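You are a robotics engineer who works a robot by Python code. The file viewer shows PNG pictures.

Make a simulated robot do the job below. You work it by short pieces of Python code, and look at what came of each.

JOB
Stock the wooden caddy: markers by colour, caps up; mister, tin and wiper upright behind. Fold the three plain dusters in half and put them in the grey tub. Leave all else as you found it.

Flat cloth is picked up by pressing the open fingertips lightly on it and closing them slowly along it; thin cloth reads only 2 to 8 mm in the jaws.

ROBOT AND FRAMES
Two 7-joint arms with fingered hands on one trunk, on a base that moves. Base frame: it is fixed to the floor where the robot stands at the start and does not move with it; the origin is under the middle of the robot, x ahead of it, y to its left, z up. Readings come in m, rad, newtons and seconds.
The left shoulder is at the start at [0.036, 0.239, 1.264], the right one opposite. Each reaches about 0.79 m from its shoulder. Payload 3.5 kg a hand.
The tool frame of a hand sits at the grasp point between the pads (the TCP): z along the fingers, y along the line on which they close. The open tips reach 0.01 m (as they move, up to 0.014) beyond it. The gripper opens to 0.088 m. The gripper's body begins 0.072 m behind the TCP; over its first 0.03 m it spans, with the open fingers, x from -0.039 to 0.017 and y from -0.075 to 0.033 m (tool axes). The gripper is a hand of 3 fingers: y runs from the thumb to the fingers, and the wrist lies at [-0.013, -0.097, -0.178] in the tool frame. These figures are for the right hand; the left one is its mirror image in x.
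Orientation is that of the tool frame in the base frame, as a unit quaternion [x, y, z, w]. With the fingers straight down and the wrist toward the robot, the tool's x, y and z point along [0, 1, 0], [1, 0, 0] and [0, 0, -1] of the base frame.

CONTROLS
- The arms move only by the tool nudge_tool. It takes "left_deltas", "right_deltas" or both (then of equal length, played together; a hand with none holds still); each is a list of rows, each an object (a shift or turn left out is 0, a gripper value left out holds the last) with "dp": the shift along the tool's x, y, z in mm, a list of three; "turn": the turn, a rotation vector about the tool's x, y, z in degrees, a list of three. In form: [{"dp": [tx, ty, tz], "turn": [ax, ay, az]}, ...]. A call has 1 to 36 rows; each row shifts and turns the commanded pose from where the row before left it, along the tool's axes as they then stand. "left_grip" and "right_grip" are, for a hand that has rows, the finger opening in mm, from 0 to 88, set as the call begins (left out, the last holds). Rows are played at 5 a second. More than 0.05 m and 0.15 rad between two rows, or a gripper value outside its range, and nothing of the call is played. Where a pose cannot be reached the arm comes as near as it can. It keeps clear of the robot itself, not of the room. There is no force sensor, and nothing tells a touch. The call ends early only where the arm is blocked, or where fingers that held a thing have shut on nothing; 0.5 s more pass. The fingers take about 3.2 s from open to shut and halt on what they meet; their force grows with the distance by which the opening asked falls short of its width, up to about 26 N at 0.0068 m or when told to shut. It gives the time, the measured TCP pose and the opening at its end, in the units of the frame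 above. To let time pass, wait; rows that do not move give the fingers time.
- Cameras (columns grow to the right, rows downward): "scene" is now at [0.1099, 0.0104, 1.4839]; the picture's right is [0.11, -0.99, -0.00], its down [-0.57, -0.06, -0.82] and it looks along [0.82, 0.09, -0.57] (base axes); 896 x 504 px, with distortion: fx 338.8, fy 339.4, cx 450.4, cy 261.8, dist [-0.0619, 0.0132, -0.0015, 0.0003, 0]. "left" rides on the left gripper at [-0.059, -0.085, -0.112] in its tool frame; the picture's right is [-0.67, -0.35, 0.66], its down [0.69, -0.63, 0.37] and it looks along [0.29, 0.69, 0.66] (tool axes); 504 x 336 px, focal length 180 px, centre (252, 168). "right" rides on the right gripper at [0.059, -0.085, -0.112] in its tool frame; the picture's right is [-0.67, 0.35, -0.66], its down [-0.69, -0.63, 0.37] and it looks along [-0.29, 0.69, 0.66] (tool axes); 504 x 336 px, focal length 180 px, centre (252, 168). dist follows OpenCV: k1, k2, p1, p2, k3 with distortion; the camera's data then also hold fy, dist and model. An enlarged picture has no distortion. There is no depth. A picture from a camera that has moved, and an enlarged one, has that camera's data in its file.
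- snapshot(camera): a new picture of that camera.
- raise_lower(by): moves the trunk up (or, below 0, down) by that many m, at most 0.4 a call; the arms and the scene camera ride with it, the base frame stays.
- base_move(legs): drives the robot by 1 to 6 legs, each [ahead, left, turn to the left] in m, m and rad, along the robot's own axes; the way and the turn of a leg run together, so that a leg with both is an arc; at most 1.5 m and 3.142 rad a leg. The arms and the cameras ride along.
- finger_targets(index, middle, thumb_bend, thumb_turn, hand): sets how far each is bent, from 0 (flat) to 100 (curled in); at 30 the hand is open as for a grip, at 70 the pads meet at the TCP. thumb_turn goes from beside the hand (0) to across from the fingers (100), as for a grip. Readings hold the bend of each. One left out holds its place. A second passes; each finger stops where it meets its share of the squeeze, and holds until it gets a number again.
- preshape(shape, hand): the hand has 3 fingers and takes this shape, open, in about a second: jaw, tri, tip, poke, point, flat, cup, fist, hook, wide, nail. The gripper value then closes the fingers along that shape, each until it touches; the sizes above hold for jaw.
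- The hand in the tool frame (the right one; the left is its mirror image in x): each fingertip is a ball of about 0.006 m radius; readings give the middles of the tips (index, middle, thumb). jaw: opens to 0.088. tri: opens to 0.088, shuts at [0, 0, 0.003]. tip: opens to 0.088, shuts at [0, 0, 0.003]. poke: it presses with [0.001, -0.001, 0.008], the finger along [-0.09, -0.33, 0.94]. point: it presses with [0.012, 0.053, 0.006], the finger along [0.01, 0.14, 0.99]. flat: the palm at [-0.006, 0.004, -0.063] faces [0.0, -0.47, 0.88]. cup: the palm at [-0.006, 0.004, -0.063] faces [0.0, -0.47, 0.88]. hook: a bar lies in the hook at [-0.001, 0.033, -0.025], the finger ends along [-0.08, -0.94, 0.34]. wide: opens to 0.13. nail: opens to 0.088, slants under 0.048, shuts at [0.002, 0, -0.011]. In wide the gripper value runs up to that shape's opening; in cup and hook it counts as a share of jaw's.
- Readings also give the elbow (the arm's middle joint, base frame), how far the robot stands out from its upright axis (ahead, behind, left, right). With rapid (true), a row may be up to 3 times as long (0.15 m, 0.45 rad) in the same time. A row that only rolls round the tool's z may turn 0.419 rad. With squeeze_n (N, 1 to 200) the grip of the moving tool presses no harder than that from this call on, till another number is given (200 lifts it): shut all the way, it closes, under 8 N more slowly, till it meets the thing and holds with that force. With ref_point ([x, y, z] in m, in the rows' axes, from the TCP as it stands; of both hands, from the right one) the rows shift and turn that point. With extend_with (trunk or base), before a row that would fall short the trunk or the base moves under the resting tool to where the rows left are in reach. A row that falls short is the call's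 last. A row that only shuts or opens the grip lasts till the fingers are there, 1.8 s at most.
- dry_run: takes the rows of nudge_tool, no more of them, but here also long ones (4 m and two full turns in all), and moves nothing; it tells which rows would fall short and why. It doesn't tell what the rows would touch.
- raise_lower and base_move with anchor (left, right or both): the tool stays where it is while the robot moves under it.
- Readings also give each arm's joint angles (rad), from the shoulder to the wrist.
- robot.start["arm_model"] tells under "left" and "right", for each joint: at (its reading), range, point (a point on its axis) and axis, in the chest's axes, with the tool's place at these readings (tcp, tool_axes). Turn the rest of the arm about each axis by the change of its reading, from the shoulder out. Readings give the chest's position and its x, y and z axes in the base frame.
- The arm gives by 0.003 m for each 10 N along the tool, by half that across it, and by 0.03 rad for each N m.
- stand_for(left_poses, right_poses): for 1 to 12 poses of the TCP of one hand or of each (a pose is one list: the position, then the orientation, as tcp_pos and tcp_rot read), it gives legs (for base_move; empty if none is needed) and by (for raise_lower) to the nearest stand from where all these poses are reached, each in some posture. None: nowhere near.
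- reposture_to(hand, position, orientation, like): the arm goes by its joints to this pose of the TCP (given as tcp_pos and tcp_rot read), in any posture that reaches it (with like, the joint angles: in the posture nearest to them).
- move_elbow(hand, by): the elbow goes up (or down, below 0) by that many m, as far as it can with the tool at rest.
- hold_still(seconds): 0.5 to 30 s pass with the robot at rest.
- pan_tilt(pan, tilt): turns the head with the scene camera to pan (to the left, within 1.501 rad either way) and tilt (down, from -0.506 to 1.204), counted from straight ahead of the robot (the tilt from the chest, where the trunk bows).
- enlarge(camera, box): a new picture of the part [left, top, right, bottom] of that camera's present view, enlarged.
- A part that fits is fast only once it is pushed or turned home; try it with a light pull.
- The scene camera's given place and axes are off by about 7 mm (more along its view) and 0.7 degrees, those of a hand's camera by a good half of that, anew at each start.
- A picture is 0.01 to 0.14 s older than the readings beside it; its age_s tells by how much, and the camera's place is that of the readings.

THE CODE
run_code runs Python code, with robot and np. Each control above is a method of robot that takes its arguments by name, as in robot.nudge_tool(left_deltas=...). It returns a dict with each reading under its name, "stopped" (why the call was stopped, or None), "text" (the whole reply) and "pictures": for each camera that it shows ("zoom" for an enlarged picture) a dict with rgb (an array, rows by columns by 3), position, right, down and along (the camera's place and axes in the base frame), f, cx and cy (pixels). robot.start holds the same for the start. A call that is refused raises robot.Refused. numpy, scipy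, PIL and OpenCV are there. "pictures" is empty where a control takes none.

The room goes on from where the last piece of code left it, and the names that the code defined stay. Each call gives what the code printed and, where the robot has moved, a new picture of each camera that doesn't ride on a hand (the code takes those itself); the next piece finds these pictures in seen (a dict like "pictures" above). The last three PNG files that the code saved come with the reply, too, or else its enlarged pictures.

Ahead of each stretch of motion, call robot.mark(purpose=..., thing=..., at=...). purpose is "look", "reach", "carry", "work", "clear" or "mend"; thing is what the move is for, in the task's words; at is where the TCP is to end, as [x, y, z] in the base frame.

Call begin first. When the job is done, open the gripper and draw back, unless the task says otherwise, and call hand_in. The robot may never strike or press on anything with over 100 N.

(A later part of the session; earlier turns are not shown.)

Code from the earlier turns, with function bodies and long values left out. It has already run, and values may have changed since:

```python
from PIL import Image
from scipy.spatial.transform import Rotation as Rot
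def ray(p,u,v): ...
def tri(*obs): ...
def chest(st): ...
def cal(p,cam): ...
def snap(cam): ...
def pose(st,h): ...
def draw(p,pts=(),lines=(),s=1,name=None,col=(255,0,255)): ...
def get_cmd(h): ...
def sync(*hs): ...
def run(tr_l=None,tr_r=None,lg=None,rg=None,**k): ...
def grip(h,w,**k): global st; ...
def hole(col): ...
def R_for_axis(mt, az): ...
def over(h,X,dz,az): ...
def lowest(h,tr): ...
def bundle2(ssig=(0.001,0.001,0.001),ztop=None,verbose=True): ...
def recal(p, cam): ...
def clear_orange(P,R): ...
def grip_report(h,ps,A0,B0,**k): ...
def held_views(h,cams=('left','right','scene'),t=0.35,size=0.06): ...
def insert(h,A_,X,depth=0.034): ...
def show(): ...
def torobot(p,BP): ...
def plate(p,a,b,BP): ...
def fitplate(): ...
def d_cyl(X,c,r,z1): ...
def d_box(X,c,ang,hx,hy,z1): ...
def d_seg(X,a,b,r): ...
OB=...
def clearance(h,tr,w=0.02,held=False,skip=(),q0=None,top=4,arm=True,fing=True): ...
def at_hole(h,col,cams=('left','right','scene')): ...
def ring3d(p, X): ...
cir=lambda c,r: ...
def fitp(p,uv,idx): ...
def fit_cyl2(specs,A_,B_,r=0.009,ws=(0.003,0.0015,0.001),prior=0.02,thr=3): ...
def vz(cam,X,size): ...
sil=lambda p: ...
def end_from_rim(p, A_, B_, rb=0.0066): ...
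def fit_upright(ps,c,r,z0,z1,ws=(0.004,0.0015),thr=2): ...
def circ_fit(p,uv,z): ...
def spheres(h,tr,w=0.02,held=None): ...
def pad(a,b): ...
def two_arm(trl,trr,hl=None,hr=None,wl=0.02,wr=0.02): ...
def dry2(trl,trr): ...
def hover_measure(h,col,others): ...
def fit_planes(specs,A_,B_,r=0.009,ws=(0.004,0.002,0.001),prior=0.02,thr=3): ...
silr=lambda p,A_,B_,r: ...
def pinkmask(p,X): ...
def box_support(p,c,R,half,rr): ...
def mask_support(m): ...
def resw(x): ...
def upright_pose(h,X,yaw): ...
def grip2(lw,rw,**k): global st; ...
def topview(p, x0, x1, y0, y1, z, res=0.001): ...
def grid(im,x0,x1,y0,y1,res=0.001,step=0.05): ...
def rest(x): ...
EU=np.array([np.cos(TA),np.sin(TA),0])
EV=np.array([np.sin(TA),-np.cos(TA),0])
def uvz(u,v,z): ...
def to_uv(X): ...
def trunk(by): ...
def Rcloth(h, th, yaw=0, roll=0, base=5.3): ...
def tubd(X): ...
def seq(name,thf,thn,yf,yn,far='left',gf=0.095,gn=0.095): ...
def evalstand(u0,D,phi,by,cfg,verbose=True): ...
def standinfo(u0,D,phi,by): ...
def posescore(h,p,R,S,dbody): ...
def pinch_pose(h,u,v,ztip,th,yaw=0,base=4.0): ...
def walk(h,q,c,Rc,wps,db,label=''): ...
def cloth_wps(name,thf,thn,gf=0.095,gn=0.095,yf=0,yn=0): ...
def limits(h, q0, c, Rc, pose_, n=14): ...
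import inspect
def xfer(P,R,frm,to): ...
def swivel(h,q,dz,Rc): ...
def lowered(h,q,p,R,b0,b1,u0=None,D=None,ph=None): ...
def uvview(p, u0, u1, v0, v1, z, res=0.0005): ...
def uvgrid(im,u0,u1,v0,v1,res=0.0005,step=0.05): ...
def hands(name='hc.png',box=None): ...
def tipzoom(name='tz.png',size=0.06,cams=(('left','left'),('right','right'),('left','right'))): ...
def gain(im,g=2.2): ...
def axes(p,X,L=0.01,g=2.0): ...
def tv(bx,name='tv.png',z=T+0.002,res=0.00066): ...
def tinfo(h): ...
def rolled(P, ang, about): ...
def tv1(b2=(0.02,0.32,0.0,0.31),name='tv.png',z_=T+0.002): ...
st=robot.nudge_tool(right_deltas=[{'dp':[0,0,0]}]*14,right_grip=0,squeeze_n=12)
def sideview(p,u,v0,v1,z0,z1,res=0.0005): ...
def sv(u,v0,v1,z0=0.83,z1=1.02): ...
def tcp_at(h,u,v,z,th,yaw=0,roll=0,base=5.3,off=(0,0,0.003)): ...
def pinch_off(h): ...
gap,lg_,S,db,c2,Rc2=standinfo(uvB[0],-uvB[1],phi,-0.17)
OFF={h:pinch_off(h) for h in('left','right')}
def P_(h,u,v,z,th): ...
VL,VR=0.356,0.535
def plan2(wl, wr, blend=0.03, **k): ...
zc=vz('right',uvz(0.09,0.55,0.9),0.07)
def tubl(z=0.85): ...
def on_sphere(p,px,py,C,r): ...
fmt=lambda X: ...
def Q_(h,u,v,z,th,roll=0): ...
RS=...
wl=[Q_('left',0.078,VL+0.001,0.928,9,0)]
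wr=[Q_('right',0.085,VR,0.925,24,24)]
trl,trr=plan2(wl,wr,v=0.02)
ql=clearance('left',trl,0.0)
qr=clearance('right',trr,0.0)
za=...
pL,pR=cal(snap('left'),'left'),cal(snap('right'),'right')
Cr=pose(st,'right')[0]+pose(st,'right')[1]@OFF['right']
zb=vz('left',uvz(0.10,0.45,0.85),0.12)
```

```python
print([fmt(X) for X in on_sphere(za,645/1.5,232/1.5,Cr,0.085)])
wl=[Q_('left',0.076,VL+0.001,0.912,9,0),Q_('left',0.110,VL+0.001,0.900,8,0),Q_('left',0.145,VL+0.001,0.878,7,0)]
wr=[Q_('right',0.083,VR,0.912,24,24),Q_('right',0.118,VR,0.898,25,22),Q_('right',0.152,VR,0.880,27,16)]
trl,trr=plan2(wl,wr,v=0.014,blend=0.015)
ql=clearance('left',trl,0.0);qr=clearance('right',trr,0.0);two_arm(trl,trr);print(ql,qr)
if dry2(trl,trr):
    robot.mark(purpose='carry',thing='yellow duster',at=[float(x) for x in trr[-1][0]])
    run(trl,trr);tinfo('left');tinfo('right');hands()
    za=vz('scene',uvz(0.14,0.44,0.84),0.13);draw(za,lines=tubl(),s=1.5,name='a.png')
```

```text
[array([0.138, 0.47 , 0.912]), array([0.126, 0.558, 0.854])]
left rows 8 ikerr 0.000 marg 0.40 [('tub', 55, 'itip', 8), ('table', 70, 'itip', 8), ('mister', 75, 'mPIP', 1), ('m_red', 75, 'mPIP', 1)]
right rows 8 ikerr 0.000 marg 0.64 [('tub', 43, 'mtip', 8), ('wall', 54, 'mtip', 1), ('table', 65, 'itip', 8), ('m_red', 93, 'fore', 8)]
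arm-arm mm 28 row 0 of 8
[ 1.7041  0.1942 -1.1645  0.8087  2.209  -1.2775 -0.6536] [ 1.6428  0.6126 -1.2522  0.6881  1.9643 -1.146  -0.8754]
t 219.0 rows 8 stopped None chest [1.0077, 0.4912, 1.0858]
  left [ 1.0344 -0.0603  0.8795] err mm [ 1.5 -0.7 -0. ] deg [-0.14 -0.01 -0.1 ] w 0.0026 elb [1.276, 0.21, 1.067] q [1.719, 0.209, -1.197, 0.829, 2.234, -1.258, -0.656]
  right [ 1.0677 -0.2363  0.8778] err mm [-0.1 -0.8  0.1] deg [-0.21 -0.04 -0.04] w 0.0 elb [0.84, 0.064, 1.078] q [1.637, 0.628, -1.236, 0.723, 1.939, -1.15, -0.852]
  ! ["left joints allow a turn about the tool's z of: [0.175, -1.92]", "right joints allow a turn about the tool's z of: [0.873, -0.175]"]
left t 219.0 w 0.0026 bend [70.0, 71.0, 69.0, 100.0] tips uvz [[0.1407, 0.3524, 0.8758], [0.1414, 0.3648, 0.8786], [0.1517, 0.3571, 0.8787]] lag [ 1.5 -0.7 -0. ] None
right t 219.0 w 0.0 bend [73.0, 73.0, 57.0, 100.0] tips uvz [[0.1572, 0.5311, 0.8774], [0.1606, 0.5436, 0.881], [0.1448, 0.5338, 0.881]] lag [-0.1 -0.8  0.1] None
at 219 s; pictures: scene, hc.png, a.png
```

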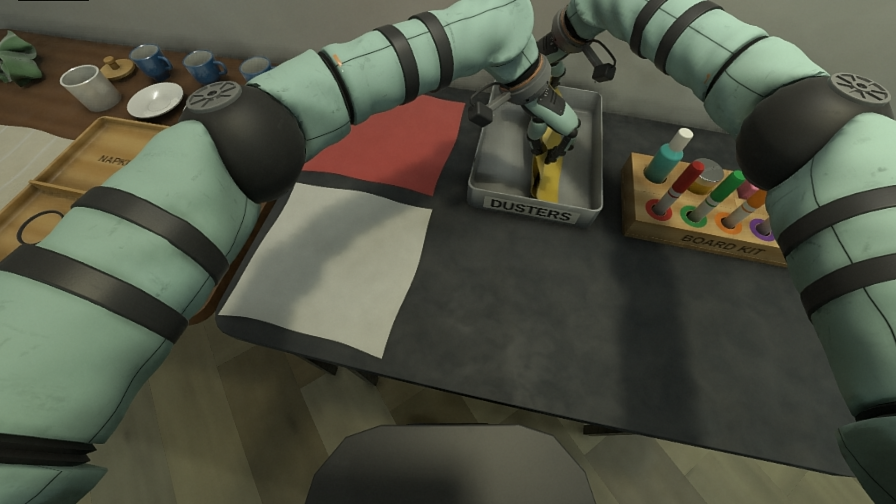

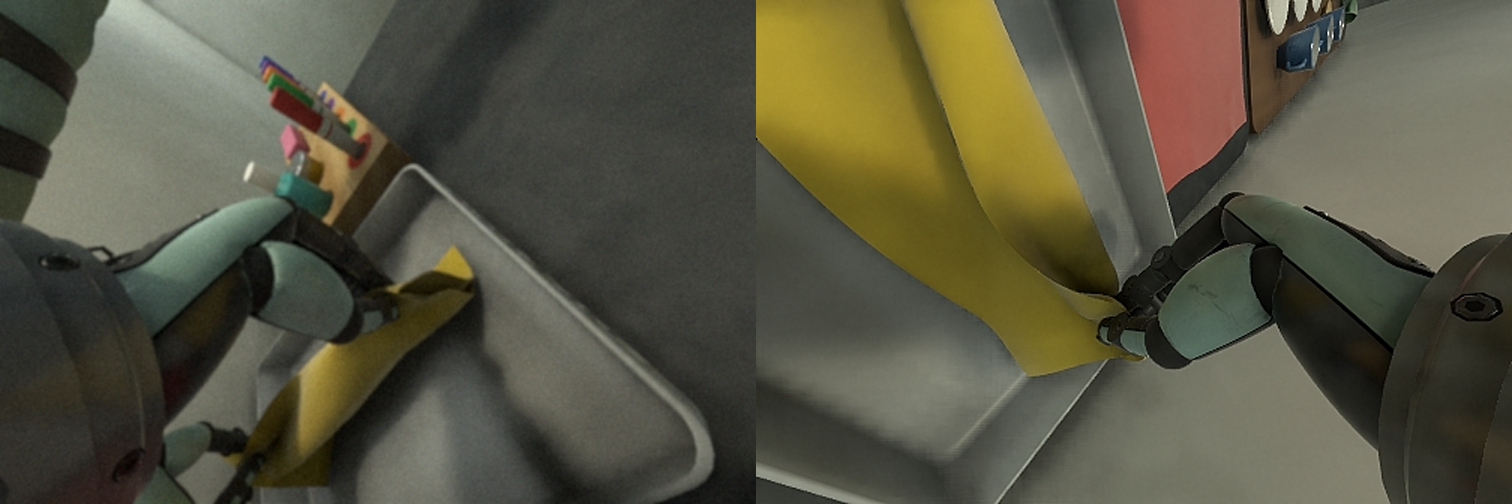

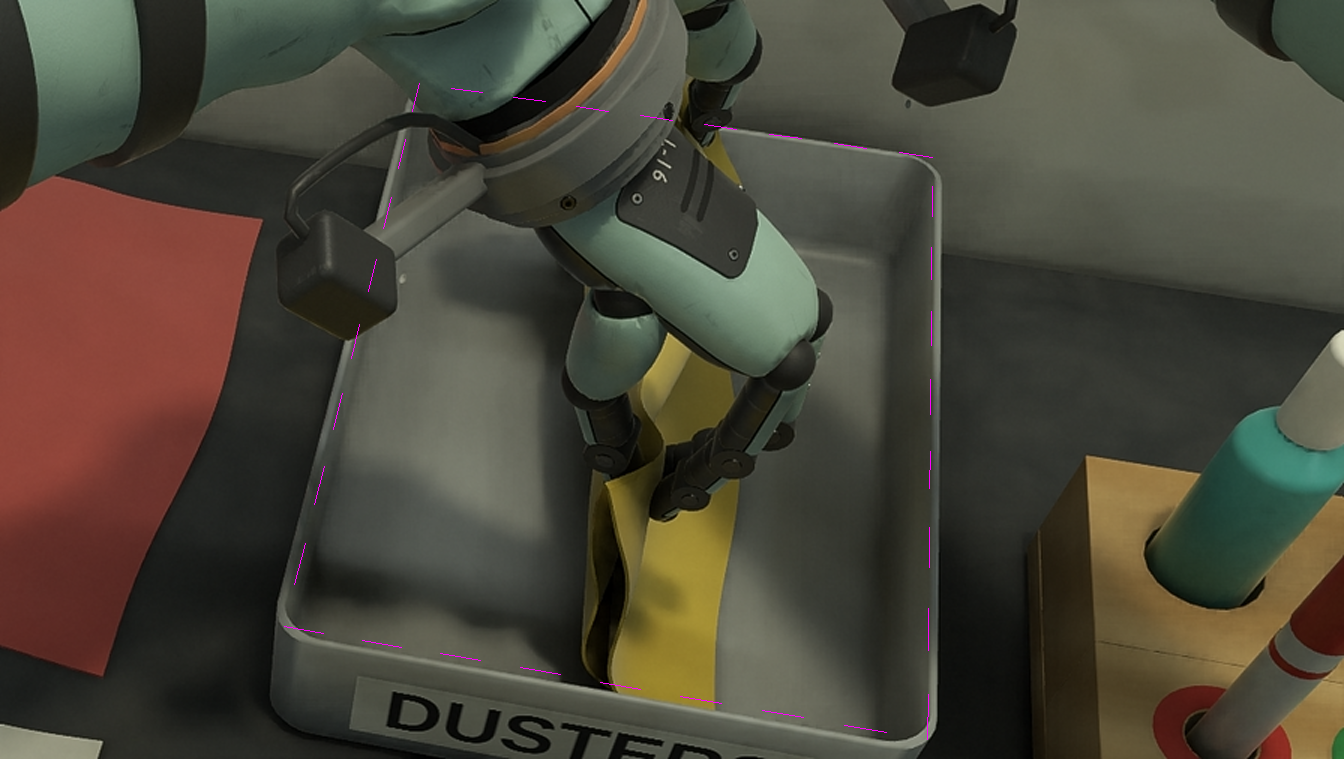

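```python
zb=vz('left',uvz(0.15,0.50,0.835),0.09);Image.fromarray(gain(zb['rgb'],1.7)).resize((1008,672),Image.LANCZOS).save('b.png')
zc=vz('right',uvz(0.13,0.52,0.82),0.1);Image.fromarray(gain(zc['rgb'],1.3)).resize((1008,672),Image.LANCZOS).save('c.png')
bt=(0.03,0.27,0.28,0.60);P3=tv(bt,z=0.806)
```

```text
at 219 s; pictures: b.png, c.png, tv.png
```

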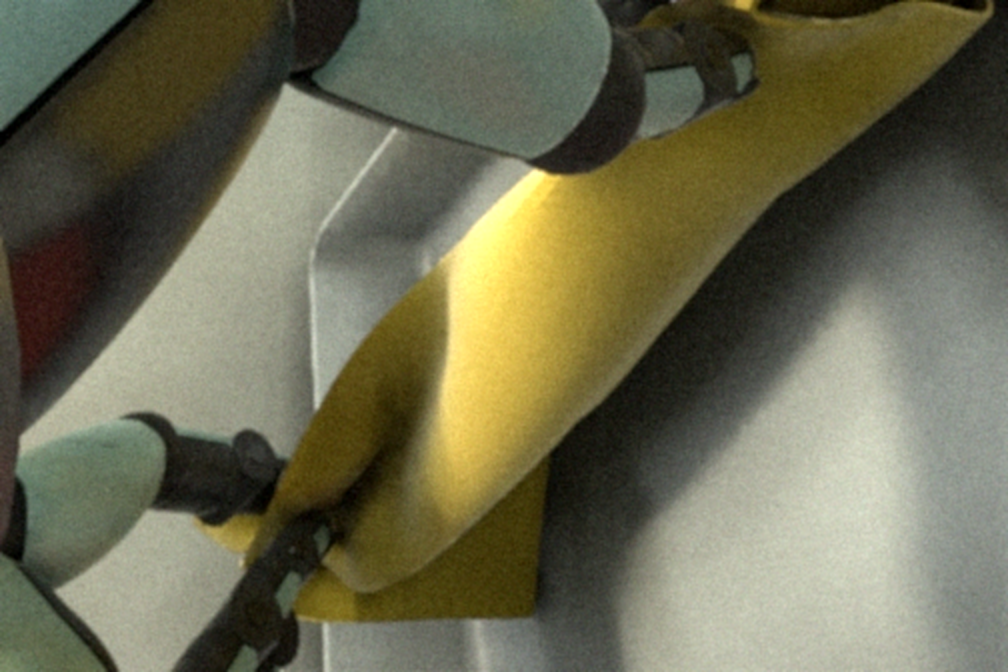

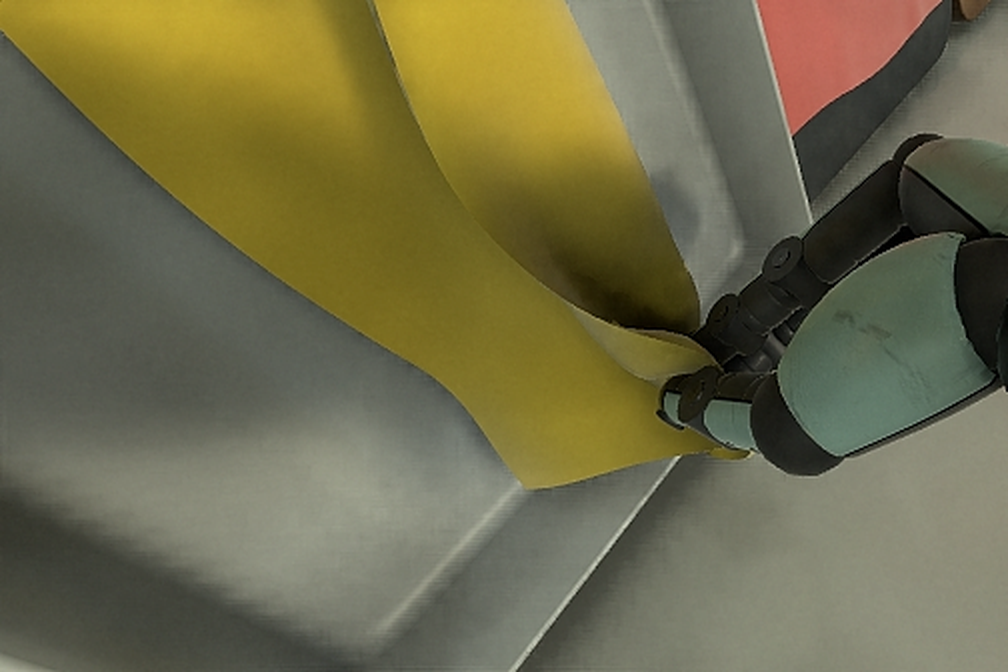

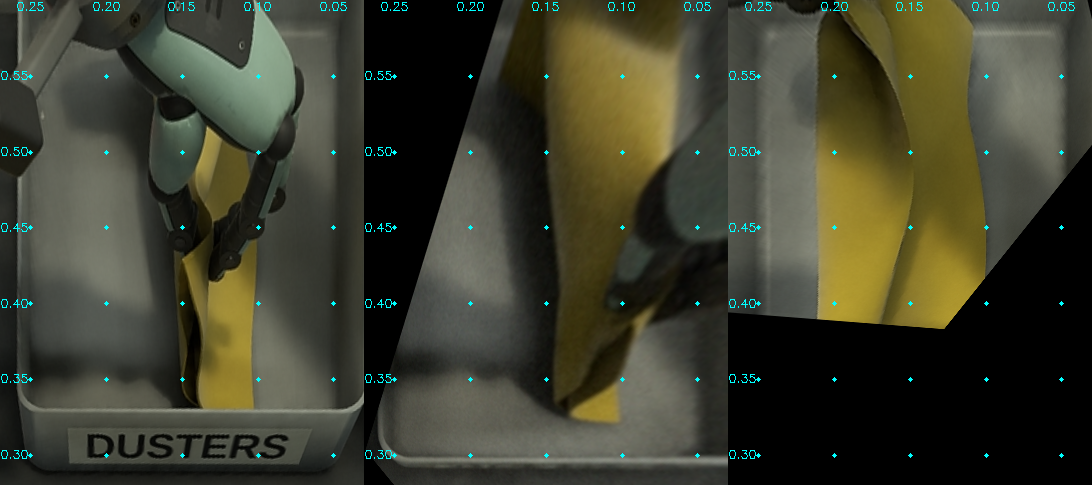

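```python
c,Rc=chest(st)
for th,ro in((27,16),(27,8),(30,16),(30,10),(33,16),(36,20)):
    walk('right',np.array(st['right_joint angles']),c,Rc,[Q_('right',0.20,VR,0.875,th,ro),Q_('right',0.19,VR,0.845,th,ro),Q_('right',0.178,VR,0.818,th,ro/2)],db,'%d/%d'%(th,ro))
```

```text
27/16 r 0.79/0.4/b161/tub17 | 0.80/0.4/b164/tub5 | 0.87/0.5/b164/tub0
27/8 r 0.88/0.6/b160/tub22 | 0.88/0.6/b163/tub10 | 0.86/0.6/b163/tub7
30/16 r 0.88/0.6/b160/tub16 | 0.88/0.6/b164/tub4 | 0.93/0.6/b162/tub0
30/10 r 0.94/0.7/b159/tub20 | 0.94/0.7/b162/tub8 | 0.94/0.7/b161/tub5
33/16 r 0.93/0.7/b159/tub16 | 0.93/0.7/b162/tub4 | 0.97/0.7/b159/tub0
36/20 r 0.93/0.7/b159/tub14 | 0.94/0.7/b162/tub1 | 0.99/0.8/b158/tub-1
at 219 s; pictures: none, as the robot has not moved
```

```python
wl=[Q_('left',0.168,VL+0.003,0.860,6,0)]
wr=[Q_('right',0.200,VR,0.872,28,14)]
trl,trr=plan2(wl,wr,v=0.014,blend=0.015)
ql=clearance('left',trl,0.0);qr=clearance('right',trr,0.0);two_arm(trl,trr)
if dry2(trl,trr):
    robot.mark(purpose='carry',thing='yellow duster',at=[float(x) for x in trr[-1][0]])
    run(trl,trr);tinfo('left');tinfo('right')
    zb=vz('left',uvz(0.17,0.48,0.83),0.1);Image.fromarray(gain(zb['rgb'],1.7)).resize((1008,672),Image.LANCZOS).save('b.png');P3=tv(bt,z=0.806)
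```

```text
left rows 5 ikerr 0.000 marg 0.60 [('tub', 50, 'iDIP', 5), ('table', 52, 'itip', 5), ('caddy', 126, 'mPIP', 0), ('mister', 130, 'mPIP', 0)]
right rows 5 ikerr 0.000 marg 0.47 [('tub', 21, 'iDIP', 5), ('wall', 54, 'mtip', 0), ('table', 58, 'itip', 5), ('m_red', 92, 'fore', 0)]
arm-arm mm 31 row 5 of 5
t 221.1 rows 5 stopped None chest [1.0079, 0.4912, 1.0858]
  left [ 1.0568 -0.0599  0.8617] err mm [ 0.8 -0.4  0.1] deg [-0.01  0.11 -0.11] w 0.0026 elb [1.289, 0.213, 1.055] q [1.67, 0.239, -1.185, 0.827, 2.241, -1.278, -0.695]
  right [ 1.115  -0.2312  0.87  ] err mm [-0.6 -0.1 -0.1] deg [ 0.06  0.02 -0.15] w 0.0 elb [0.884, 0.073, 1.071] q [1.658, 0.482, -1.211, 0.564, 1.915, -1.103, -0.89]
  ! ["left joints allow a turn about the tool's z of: [0.175, -0.698]", "right joints allow a turn about the tool's z of: [0.524, 0.0]"]
left t 221.1 w 0.0026 bend [70.0, 71.0, 69.0, 100.0] tips uvz [[0.1631, 0.354, 0.8581], [0.1638, 0.3664, 0.8606], [0.1741, 0.3588, 0.8609]] lag [ 0.8 -0.4  0.1] None
right t 221.1 w 0.0 bend [73.0, 73.0, 57.0, 100.0] tips uvz [[0.2059, 0.5299, 0.8699], [0.208, 0.5428, 0.8732], [0.1922, 0.5331, 0.8725]] lag [-0.6 -0.1 -0.1] None
at 221 s; pictures: scene, b.png, tv.png
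```

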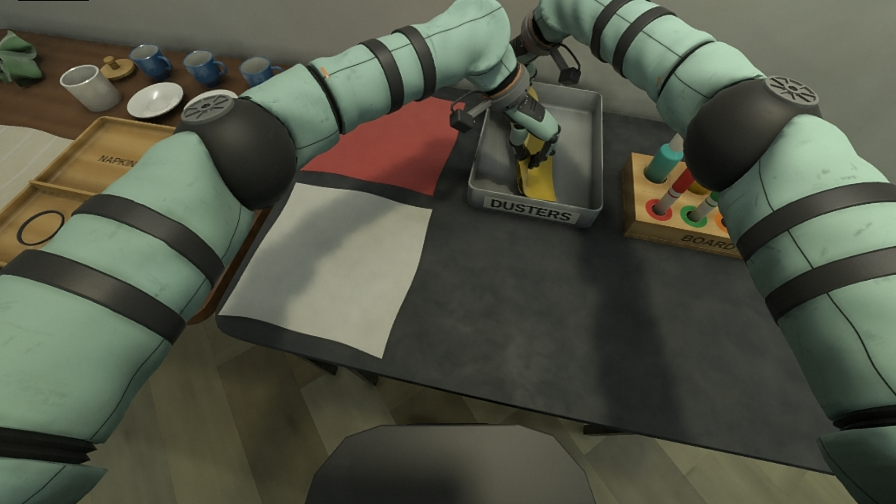

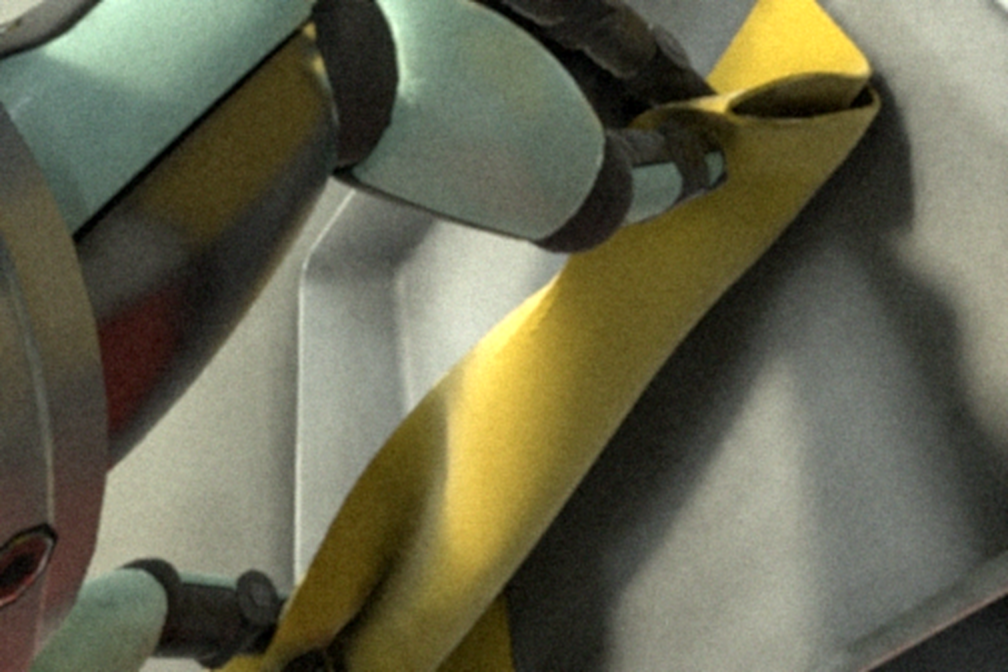

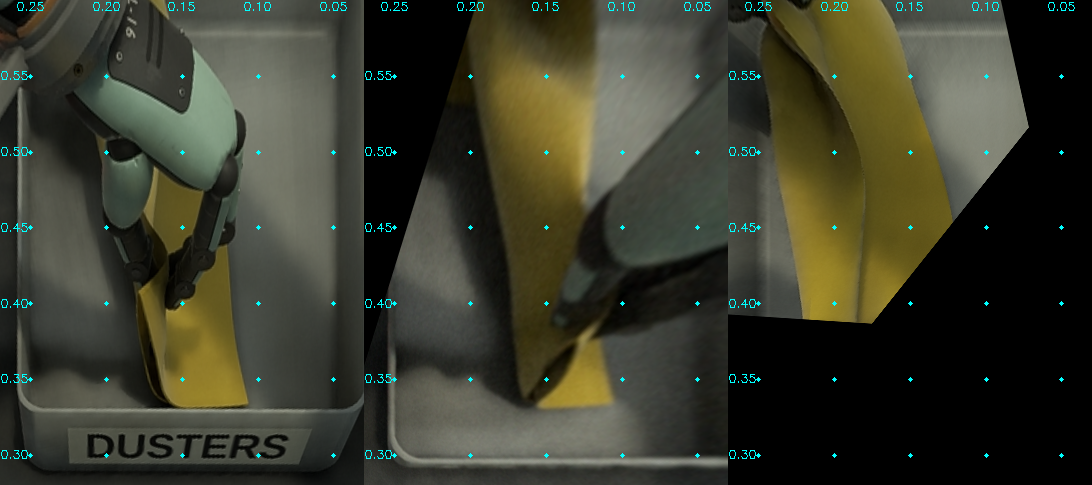

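```python
wl=[Q_('left',0.150,0.355,0.905,7,0),Q_('left',0.085,0.362,0.962,9,0)]
wr=[Q_('right',0.165,0.537,0.915,26,14),Q_('right',0.010,0.533,0.955,20,22)]
trl,trr=plan2(wl,wr,v=0.028,blend=0.04)
ql=clearance('left',trl,0.0);qr=clearance('right',trr,0.0);two_arm(trl,trr)
dist=lambda trl,trr:[round(float(np.linalg.norm((a[0]+a[1]@OFF['left'])-(b[0]+b[1]@OFF['right']))),4) for a,b in zip(trl,trr)]
print(dist(trl,trr),ql,qr,dry2(trl,trr))
print(np.round([fmt(b[0]+b[1]@OFF['right']) for b in trr],3))
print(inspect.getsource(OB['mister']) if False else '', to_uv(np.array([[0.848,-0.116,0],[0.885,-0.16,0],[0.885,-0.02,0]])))
```

```text
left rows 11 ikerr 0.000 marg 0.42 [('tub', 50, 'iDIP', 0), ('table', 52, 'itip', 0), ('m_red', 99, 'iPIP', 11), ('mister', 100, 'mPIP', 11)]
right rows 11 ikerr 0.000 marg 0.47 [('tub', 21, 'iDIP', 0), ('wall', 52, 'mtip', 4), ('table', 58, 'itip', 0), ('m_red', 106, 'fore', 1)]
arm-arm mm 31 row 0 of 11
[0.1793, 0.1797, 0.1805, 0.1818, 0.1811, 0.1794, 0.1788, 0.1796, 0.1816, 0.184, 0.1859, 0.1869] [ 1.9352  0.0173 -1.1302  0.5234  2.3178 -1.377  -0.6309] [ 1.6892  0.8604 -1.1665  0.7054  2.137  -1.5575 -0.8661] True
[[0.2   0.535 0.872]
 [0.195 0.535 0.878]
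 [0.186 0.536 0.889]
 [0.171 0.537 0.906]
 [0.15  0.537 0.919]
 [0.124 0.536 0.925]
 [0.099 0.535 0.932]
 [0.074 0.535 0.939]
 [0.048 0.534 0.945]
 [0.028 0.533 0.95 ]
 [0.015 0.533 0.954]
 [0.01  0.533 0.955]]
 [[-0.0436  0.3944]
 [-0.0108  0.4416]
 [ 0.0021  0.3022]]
at 221 s; pictures: scene
```

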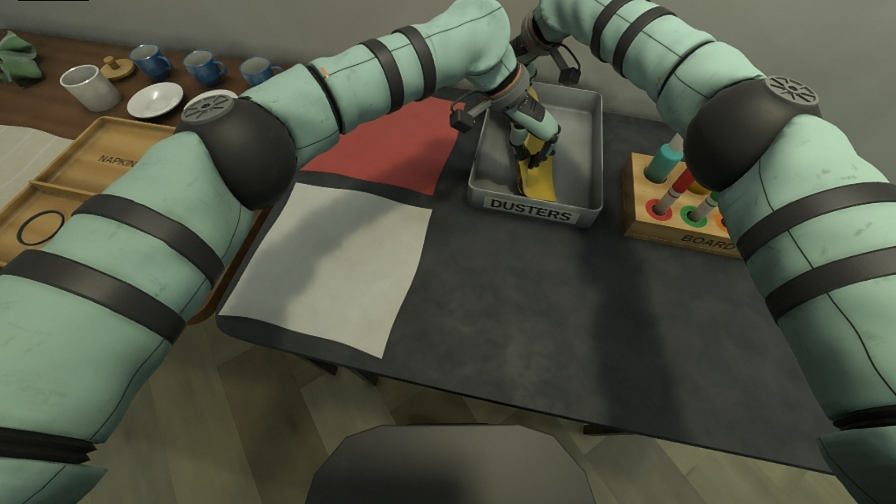

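```python
wl=[Q_('left',0.155,0.354,0.925,7,0),Q_('left',0.115,0.352,0.96,8,0),Q_('left',0.082,0.364,0.962,9,0)]
wr=[Q_('right',0.170,0.537,0.935,26,14),Q_('right',0.10,0.536,0.955,23,18),Q_('right',0.004,0.533,0.955,20,22)]
trl,trr=plan2(wl,wr,v=0.028,blend=0.04)
ql=clearance('left',trl,0.0);qr=clearance('right',trr,0.0);two_arm(trl,trr);print(dist(trl,trr))
if dry2(trl,trr):
    robot.mark(purpose='mend',thing='yellow duster',at=[float(x) for x in trr[-1][0]])
    run(trl,trr);tinfo('left');tinfo('right');hands()
    za=vz('scene',uvz(0.08,0.44,0.89),0.13);draw(za,lines=tubl(),s=1.5,name='a.png')
```

```text
left rows 12 ikerr 0.000 marg 0.38 [('tub', 50, 'iDIP', 0), ('table', 52, 'itip', 0), ('m_red', 97, 'iPIP', 12), ('mister', 98, 'mPIP', 12)]
right rows 12 ikerr 0.000 marg 0.47 [('tub', 21, 'iDIP', 0), ('wall', 52, 'mtip', 4), ('table', 58, 'itip', 0), ('m_red', 106, 'fore', 0)]
arm-arm mm 31 row 0 of 12
[0.1793, 0.1797, 0.1806, 0.182, 0.1833, 0.1835, 0.1838, 0.1837, 0.1827, 0.1829, 0.1842, 0.1856, 0.1863]
t 224.6 rows 12 stopped None chest [1.0074, 0.4907, 1.0851]
  left [ 0.9718 -0.0734  0.9632] err mm [ 1.  -1.1 -0.3] deg [ 0.32 -0.12  0.16] w 0.0029 elb [1.193, 0.213, 1.119] q [1.955, -0.005, -1.127, 0.475, 2.334, -1.395, -0.639]
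  right [ 0.9204 -0.2474  0.9513] err mm [ 0.4  0.  -0.3] deg [ 0.05 -0.08  0.17] w 0.0 elb [0.77, 0.064, 1.119] q [1.691, 0.89, -1.176, 0.738, 2.152, -1.559, -0.86]
  ! ["left joints allow a turn about the tool's z of: [0.0, -1.222]", "right joints allow a turn about the tool's z of: [1.396, -0.175]"]
left t 224.6 w 0.0029 bend [70.0, 70.0, 69.0, 100.0] tips uvz [[0.0775, 0.3579, 0.9594], [0.0773, 0.3723, 0.9632], [0.0887, 0.3641, 0.9616]] lag [ 1.  -1.1 -0.3] None
right t 224.6 w 0.0 bend [73.0, 73.0, 57.0, 100.0] tips uvz [[0.0109, 0.5279, 0.9525], [0.0128, 0.5412, 0.9537], [-0.0025, 0.531, 0.9566]] lag [ 0.4  0.  -0.3] None
at 225 s; pictures: scene, hc.png, a.png
```

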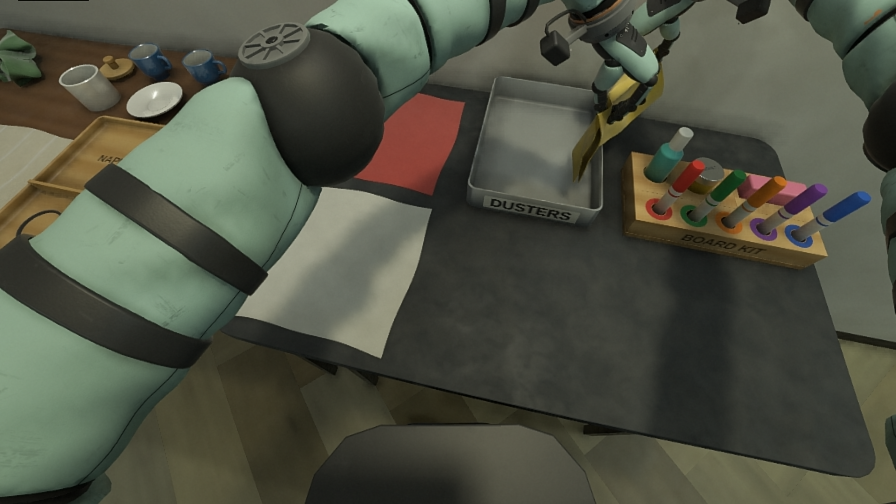

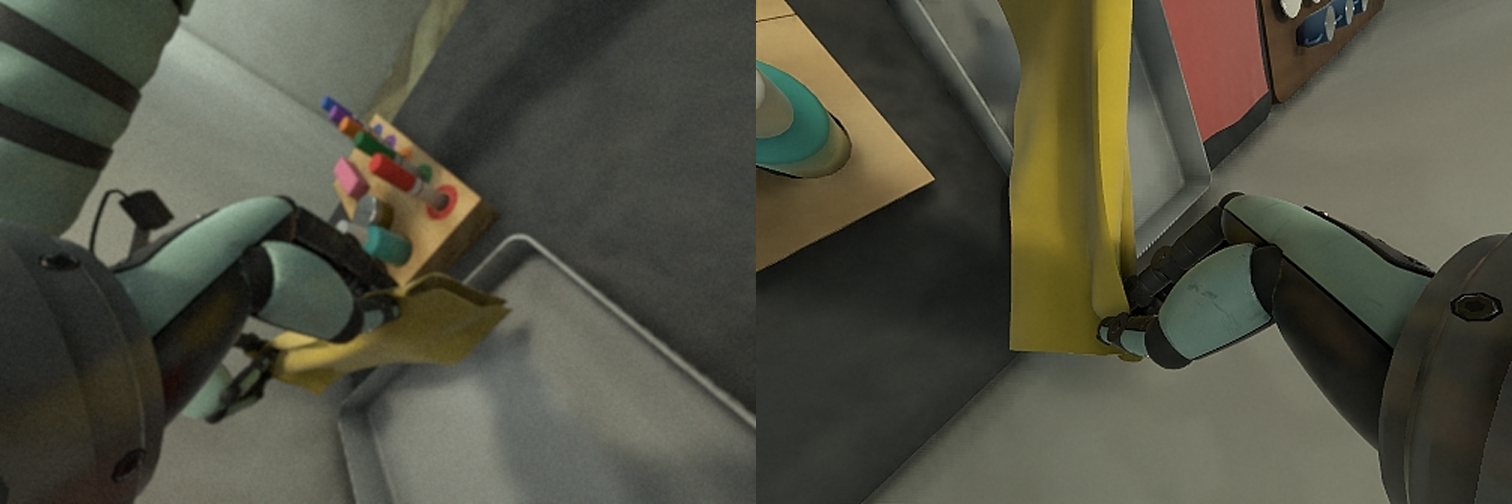

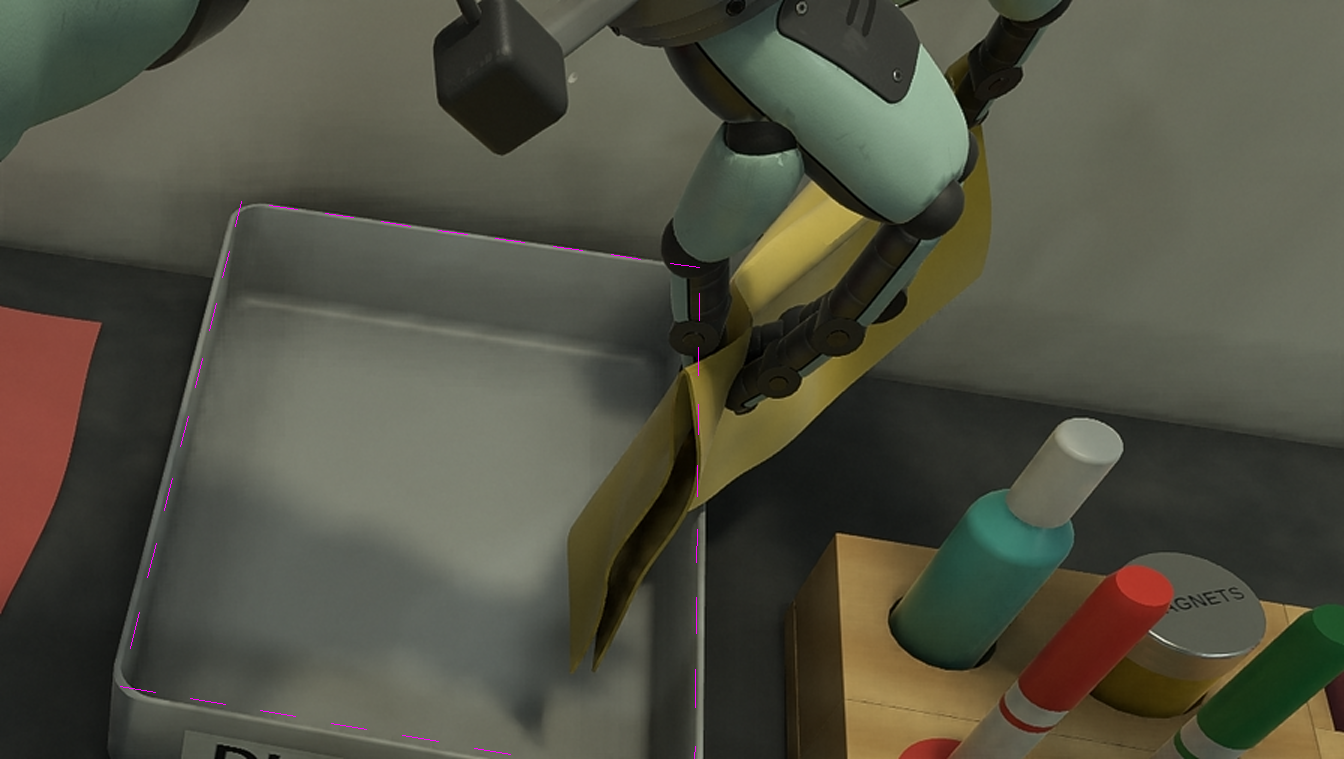

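```python
pL,pR=cal(snap('left'),'left'),cal(snap('right'),'right')
Cr=pose(st,'right')[0]+pose(st,'right')[1]@OFF['right']
for r in(0.075,0.085):
    print(r,'+u far',[fmt(X) for X in on_sphere(pL,320/1.5,394/1.5,Cr,r)],'-u far',[fmt(X) for X in on_sphere(pR,254/1.5,349/1.5,Cr,r)])
print('-u far tri',[ (fmt(X),e.round(4)) for X,e in [tri((pR,254/1.5,349/1.5),(za,983/1.5,277/1.5)),tri((pR,254/1.5,349/1.5),(za,990/1.5,215/1.5))]])
zb=vz('left',uvz(0.04,0.47,0.9),0.1);Image.fromarray(gain(zb['rgb'],1.5)).resize((1008,672),Image.LANCZOS).save('b.png')
```

```text
0.075 +u far [array([0.064, 0.505, 0.919]), array([0.045, 0.544, 0.892])] -u far [array([-0.037,  0.481,  0.989]), array([-0.043,  0.535,  0.897])]
0.085 +u far [array([0.072, 0.488, 0.93 ]), array([0.036, 0.561, 0.881])] -u far [array([-0.036,  0.474,  1.   ]), array([-0.044,  0.541,  0.885])]
-u far tri [(array([-0.044,  0.537,  0.892]), array([0.0005, 0.0005])), (array([-0.036,  0.526,  0.919]), array([0.0067, 0.0067]))]
at 225 s; pictures: b.png
```

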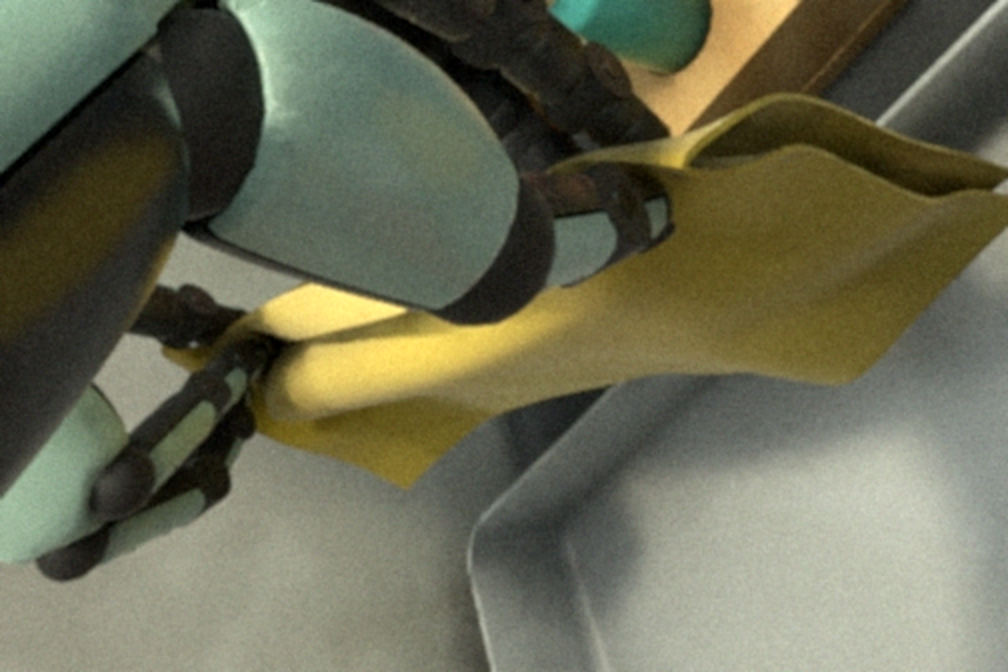

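```python
wl=[Q_('left',0.074,0.370,0.945,9,0),Q_('left',0.074,0.370,0.922,9,0),Q_('left',0.085,0.357,0.905,9,0),Q_('left',0.112,0.352,0.882,8,0)]
wr=[Q_('right',-0.012,0.533,0.93,20,22),Q_('right',-0.012,0.532,0.890,20,22),Q_('right',0.035,0.534,0.882,22,22),Q_('right',0.088,0.535,0.866,24,20)]
trl,trr=plan2(wl,wr,v=0.02,blend=0.025)
ql=clearance('left',trl,0.0);qr=clearance('right',trr,0.0);two_arm(trl,trr);print(dist(trl,trr))
if dry2(trl,trr):
    robot.mark(purpose='carry',thing='yellow duster',at=[float(x) for x in trr[-1][0]])
    run(trl,trr);tinfo('left');tinfo('right');hands()
    za=vz('scene',uvz(0.11,0.44,0.85),0.13);draw(za,lines=tubl(),s=1.5,name='a.png')
```

```text
left rows 11 ikerr 0.002 marg 0.16 [('tub', 52, 'itip', 11), ('mister', 70, 'mPIP', 5), ('table', 74, 'itip', 11), ('m_red', 79, 'iPIP', 5)]
right rows 11 ikerr 0.000 marg 0.68 [('tub', 16, 'itip', 7), ('table', 50, 'itip', 11), ('wall', 54, 'mtip', 11), ('mister', 58, 'cam', 7)]
arm-arm mm 59 row 11 of 11
[0.1863, 0.1858, 0.1852, 0.1851, 0.1857, 0.1853, 0.1847, 0.185, 0.1849, 0.1848, 0.1851, 0.1853]
DRY ["left hand would fall short: row 2, 3 (row 2: the arm would meet the robot's body; short by 0.009 m and 0.0 rad; another posture of the arm reaches the last pose; with extend_with the robot looks for a place from which the rows are in reach)"]
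at 225 s; pictures: scene
```

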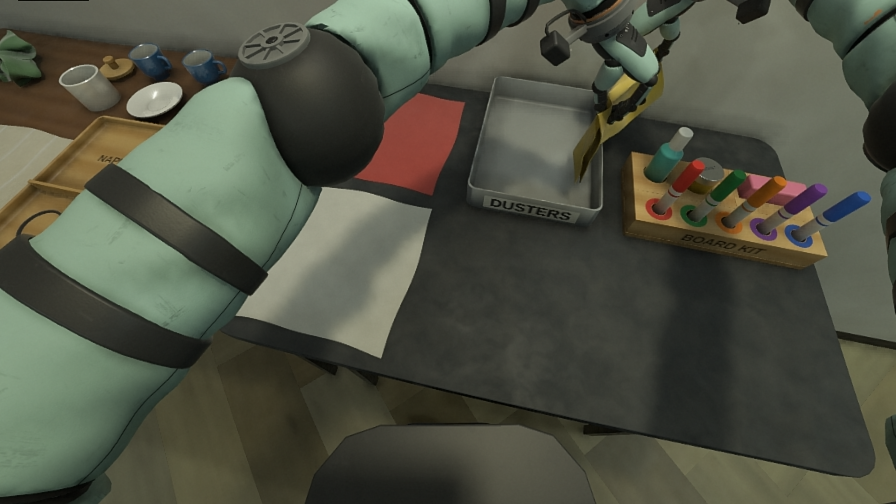

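```python
wl=[Q_('left',0.075,0.366,0.945,13,0),Q_('left',0.075,0.366,0.922,13,0),Q_('left',0.085,0.355,0.905,11,0),Q_('left',0.112,0.352,0.882,8,0)]
wr=[Q_('right',-0.011,0.530,0.93,20,22),Q_('right',-0.011,0.528,0.890,20,22),Q_('right',0.035,0.532,0.882,22,22),Q_('right',0.088,0.535,0.866,24,20)]
trl,trr=plan2(wl,wr,v=0.02,blend=0.025)
ql=clearance('left',trl,0.0);qr=clearance('right',trr,0.0);two_arm(trl,trr);print(dist(trl,trr))
if dry2(trl,trr):
    robot.mark(purpose='carry',thing='yellow duster',at=[float(x) for x in trr[-1][0]])
    run(trl,trr);tinfo('left');tinfo('right');hands()
    za=vz('scene',uvz(0.11,0.44,0.85),0.13);draw(za,lines=tubl(),s=1.5,name='a.png')
```

```text
left rows 11 ikerr 0.000 marg 0.39 [('tub', 52, 'itip', 11), ('mister', 73, 'mPIP', 5), ('table', 74, 'itip', 11), ('m_red', 77, 'mPIP', 5)]
right rows 11 ikerr 0.000 marg 0.68 [('tub', 16, 'itip', 7), ('table', 50, 'itip', 11), ('wall', 54, 'mtip', 11), ('mister', 57, 'cam', 7)]
arm-arm mm 59 row 11 of 11
[0.1863, 0.1861, 0.1858, 0.1857, 0.1859, 0.1853, 0.1847, 0.185, 0.1849, 0.1848, 0.1851, 0.1853]
t 228.8 rows 11 stopped None chest [1.0075, 0.4912, 1.0859]
  left [ 1.001  -0.0589  0.8831] err mm [ 1.4 -1.3 -0.4] deg [ 0.2   0.05 -0.02] w 0.0026 elb [1.252, 0.208, 1.073] q [1.761, 0.138, -1.23, 0.782, 2.234, -1.213, -0.642]
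  right [ 1.0039 -0.2419  0.863 ] err mm [ 0.  -0.4  0. ] deg [ 0.13 -0.32 -0.12] w 0.0 elb [0.809, 0.062, 1.073] q [1.587, 0.721, -1.215, 0.75, 1.969, -1.243, -0.878]
  ! ["left joints allow a turn about the tool's z of: [0.175, -0.698]", "right joints allow a turn about the tool's z of: [1.047, -0.175]"]
left t 228.8 w 0.0026 bend [70.0, 71.0, 69.0, 100.0] tips uvz [[0.1079, 0.3461, 0.8794], [0.1092, 0.3608, 0.8824], [0.1191, 0.3524, 0.8815]] lag [ 1.4 -1.3 -0.4] None
right t 228.8 w 0.0 bend [73.0, 73.0, 57.0, 100.0] tips uvz [[0.0944, 0.5302, 0.8637], [0.0966, 0.5434, 0.8659], [0.081, 0.5333, 0.8675]] lag [ 0.  -0.4  0. ] None
at 229 s; pictures: scene, hc.png, a.png
```

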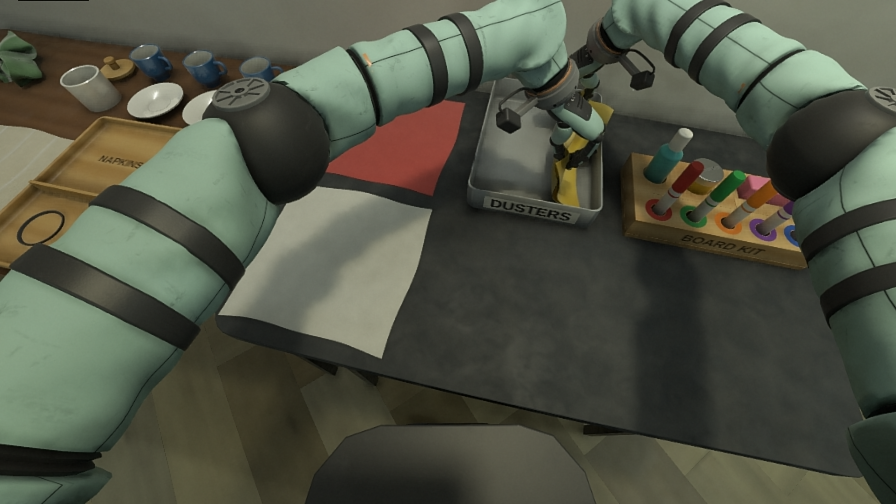

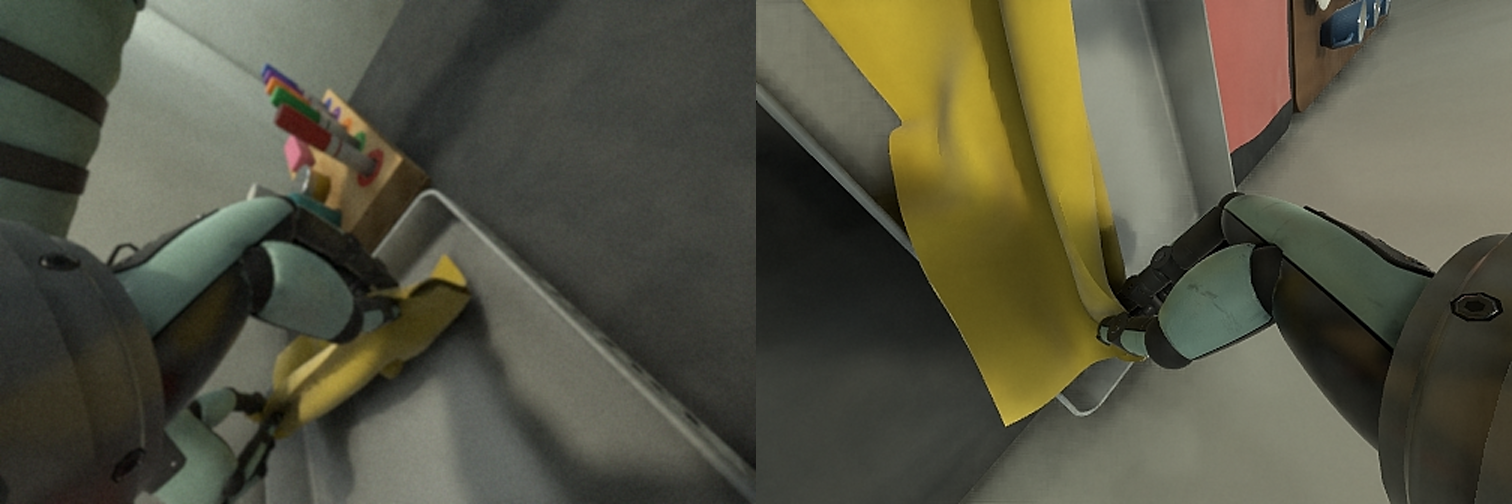

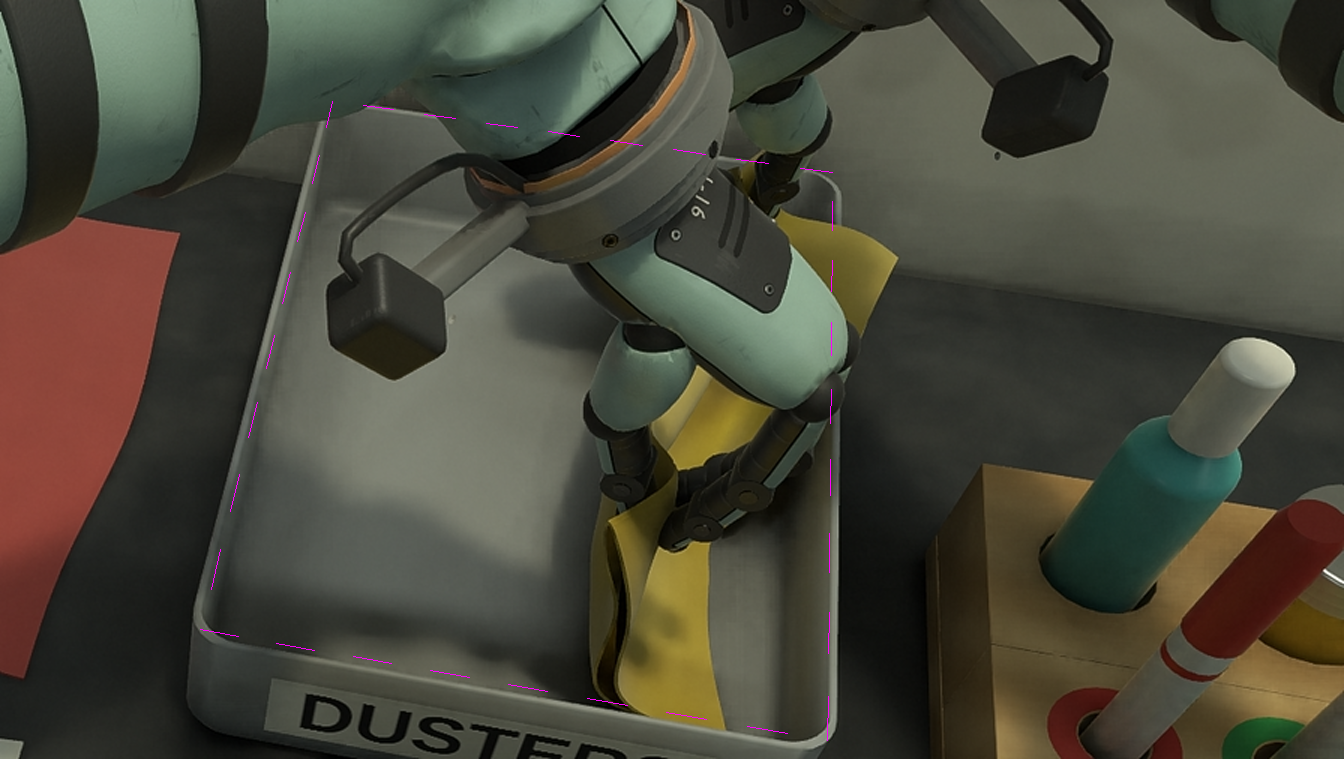

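```python
wl=[Q_('left',0.142,0.352,0.855,7,0),Q_('left',0.172,0.352,0.832,6,0),Q_('left',0.186,0.352,0.822,6,0)]
wr=[Q_('right',0.118,0.535,0.842,25,16),Q_('right',0.150,0.535,0.828,26,10),Q_('right',0.168,0.535,0.824,27,6)]
trl,trr=plan2(wl,wr,v=0.016,blend=0.02)
ql=clearance('left',trl,0.0);qr=clearance('right',trr,0.0);two_arm(trl,trr);print(dist(trl,trr))
if dry2(trl,trr):
    robot.mark(purpose='carry',thing='yellow duster',at=[float(x) for x in trr[-1][0]])
    run(trl,trr);tinfo('left');tinfo('right');hands();P3=tv(bt,z=0.806)
```

```text
left rows 8 ikerr 0.000 marg 0.53 [('table', 14, 'itip', 8), ('tub', 25, 'tMCP', 8), ('mister', 100, 'mPIP', 0), ('caddy', 102, 'mPIP', 0)]
right rows 8 ikerr 0.000 marg 0.60 [('table', 12, 'itip', 8), ('tub', 21, 'mPIP', 8), ('m_red', 45, 'fore', 8), ('wall', 54, 'mtip', 0)]
arm-arm mm 59 row 0 of 8
[0.1853, 0.1852, 0.1851, 0.185, 0.1848, 0.1845, 0.1843, 0.184, 0.1839]
t 231.0 rows 8 stopped None chest [1.0079, 0.4911, 1.0853]
  left [ 1.0752 -0.0517  0.8236] err mm [ 1.9 -0.9  0. ] deg [ 0.24 -0.12 -0.02] w 0.0026 elb [1.306, 0.219, 1.034] q [1.595, 0.279, -1.211, 0.883, 2.208, -1.222, -0.738]
  right [ 1.0842 -0.2343  0.8241] err mm [ 0.3 -0.2  0.2] deg [ 0.15  0.02 -0.08] w 0.0 elb [0.838, 0.068, 1.04] q [1.515, 0.59, -1.171, 0.672, 2.0, -0.955, -1.033]
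  ! ["left joints allow a turn about the tool's z of: [0.175, -0.524]", "right joints allow a turn about the tool's z of: [0.349, -0.175]"]
left t 231.0 w 0.0026 bend [70.0, 71.0, 69.0, 100.0] tips uvz [[0.1825, 0.3456, 0.8201], [0.1838, 0.3605, 0.8226], [0.1937, 0.352, 0.822]] lag [ 1.9 -0.9  0. ] None
right t 231.0 w 0.0 bend [73.0, 73.0, 58.0, 100.0] tips uvz [[0.1744, 0.5295, 0.8226], [0.1767, 0.5431, 0.8266], [0.1623, 0.5343, 0.824]] lag [ 0.3 -0.2  0.2] None
at 231 s; pictures: scene, hc.png, tv.png
```

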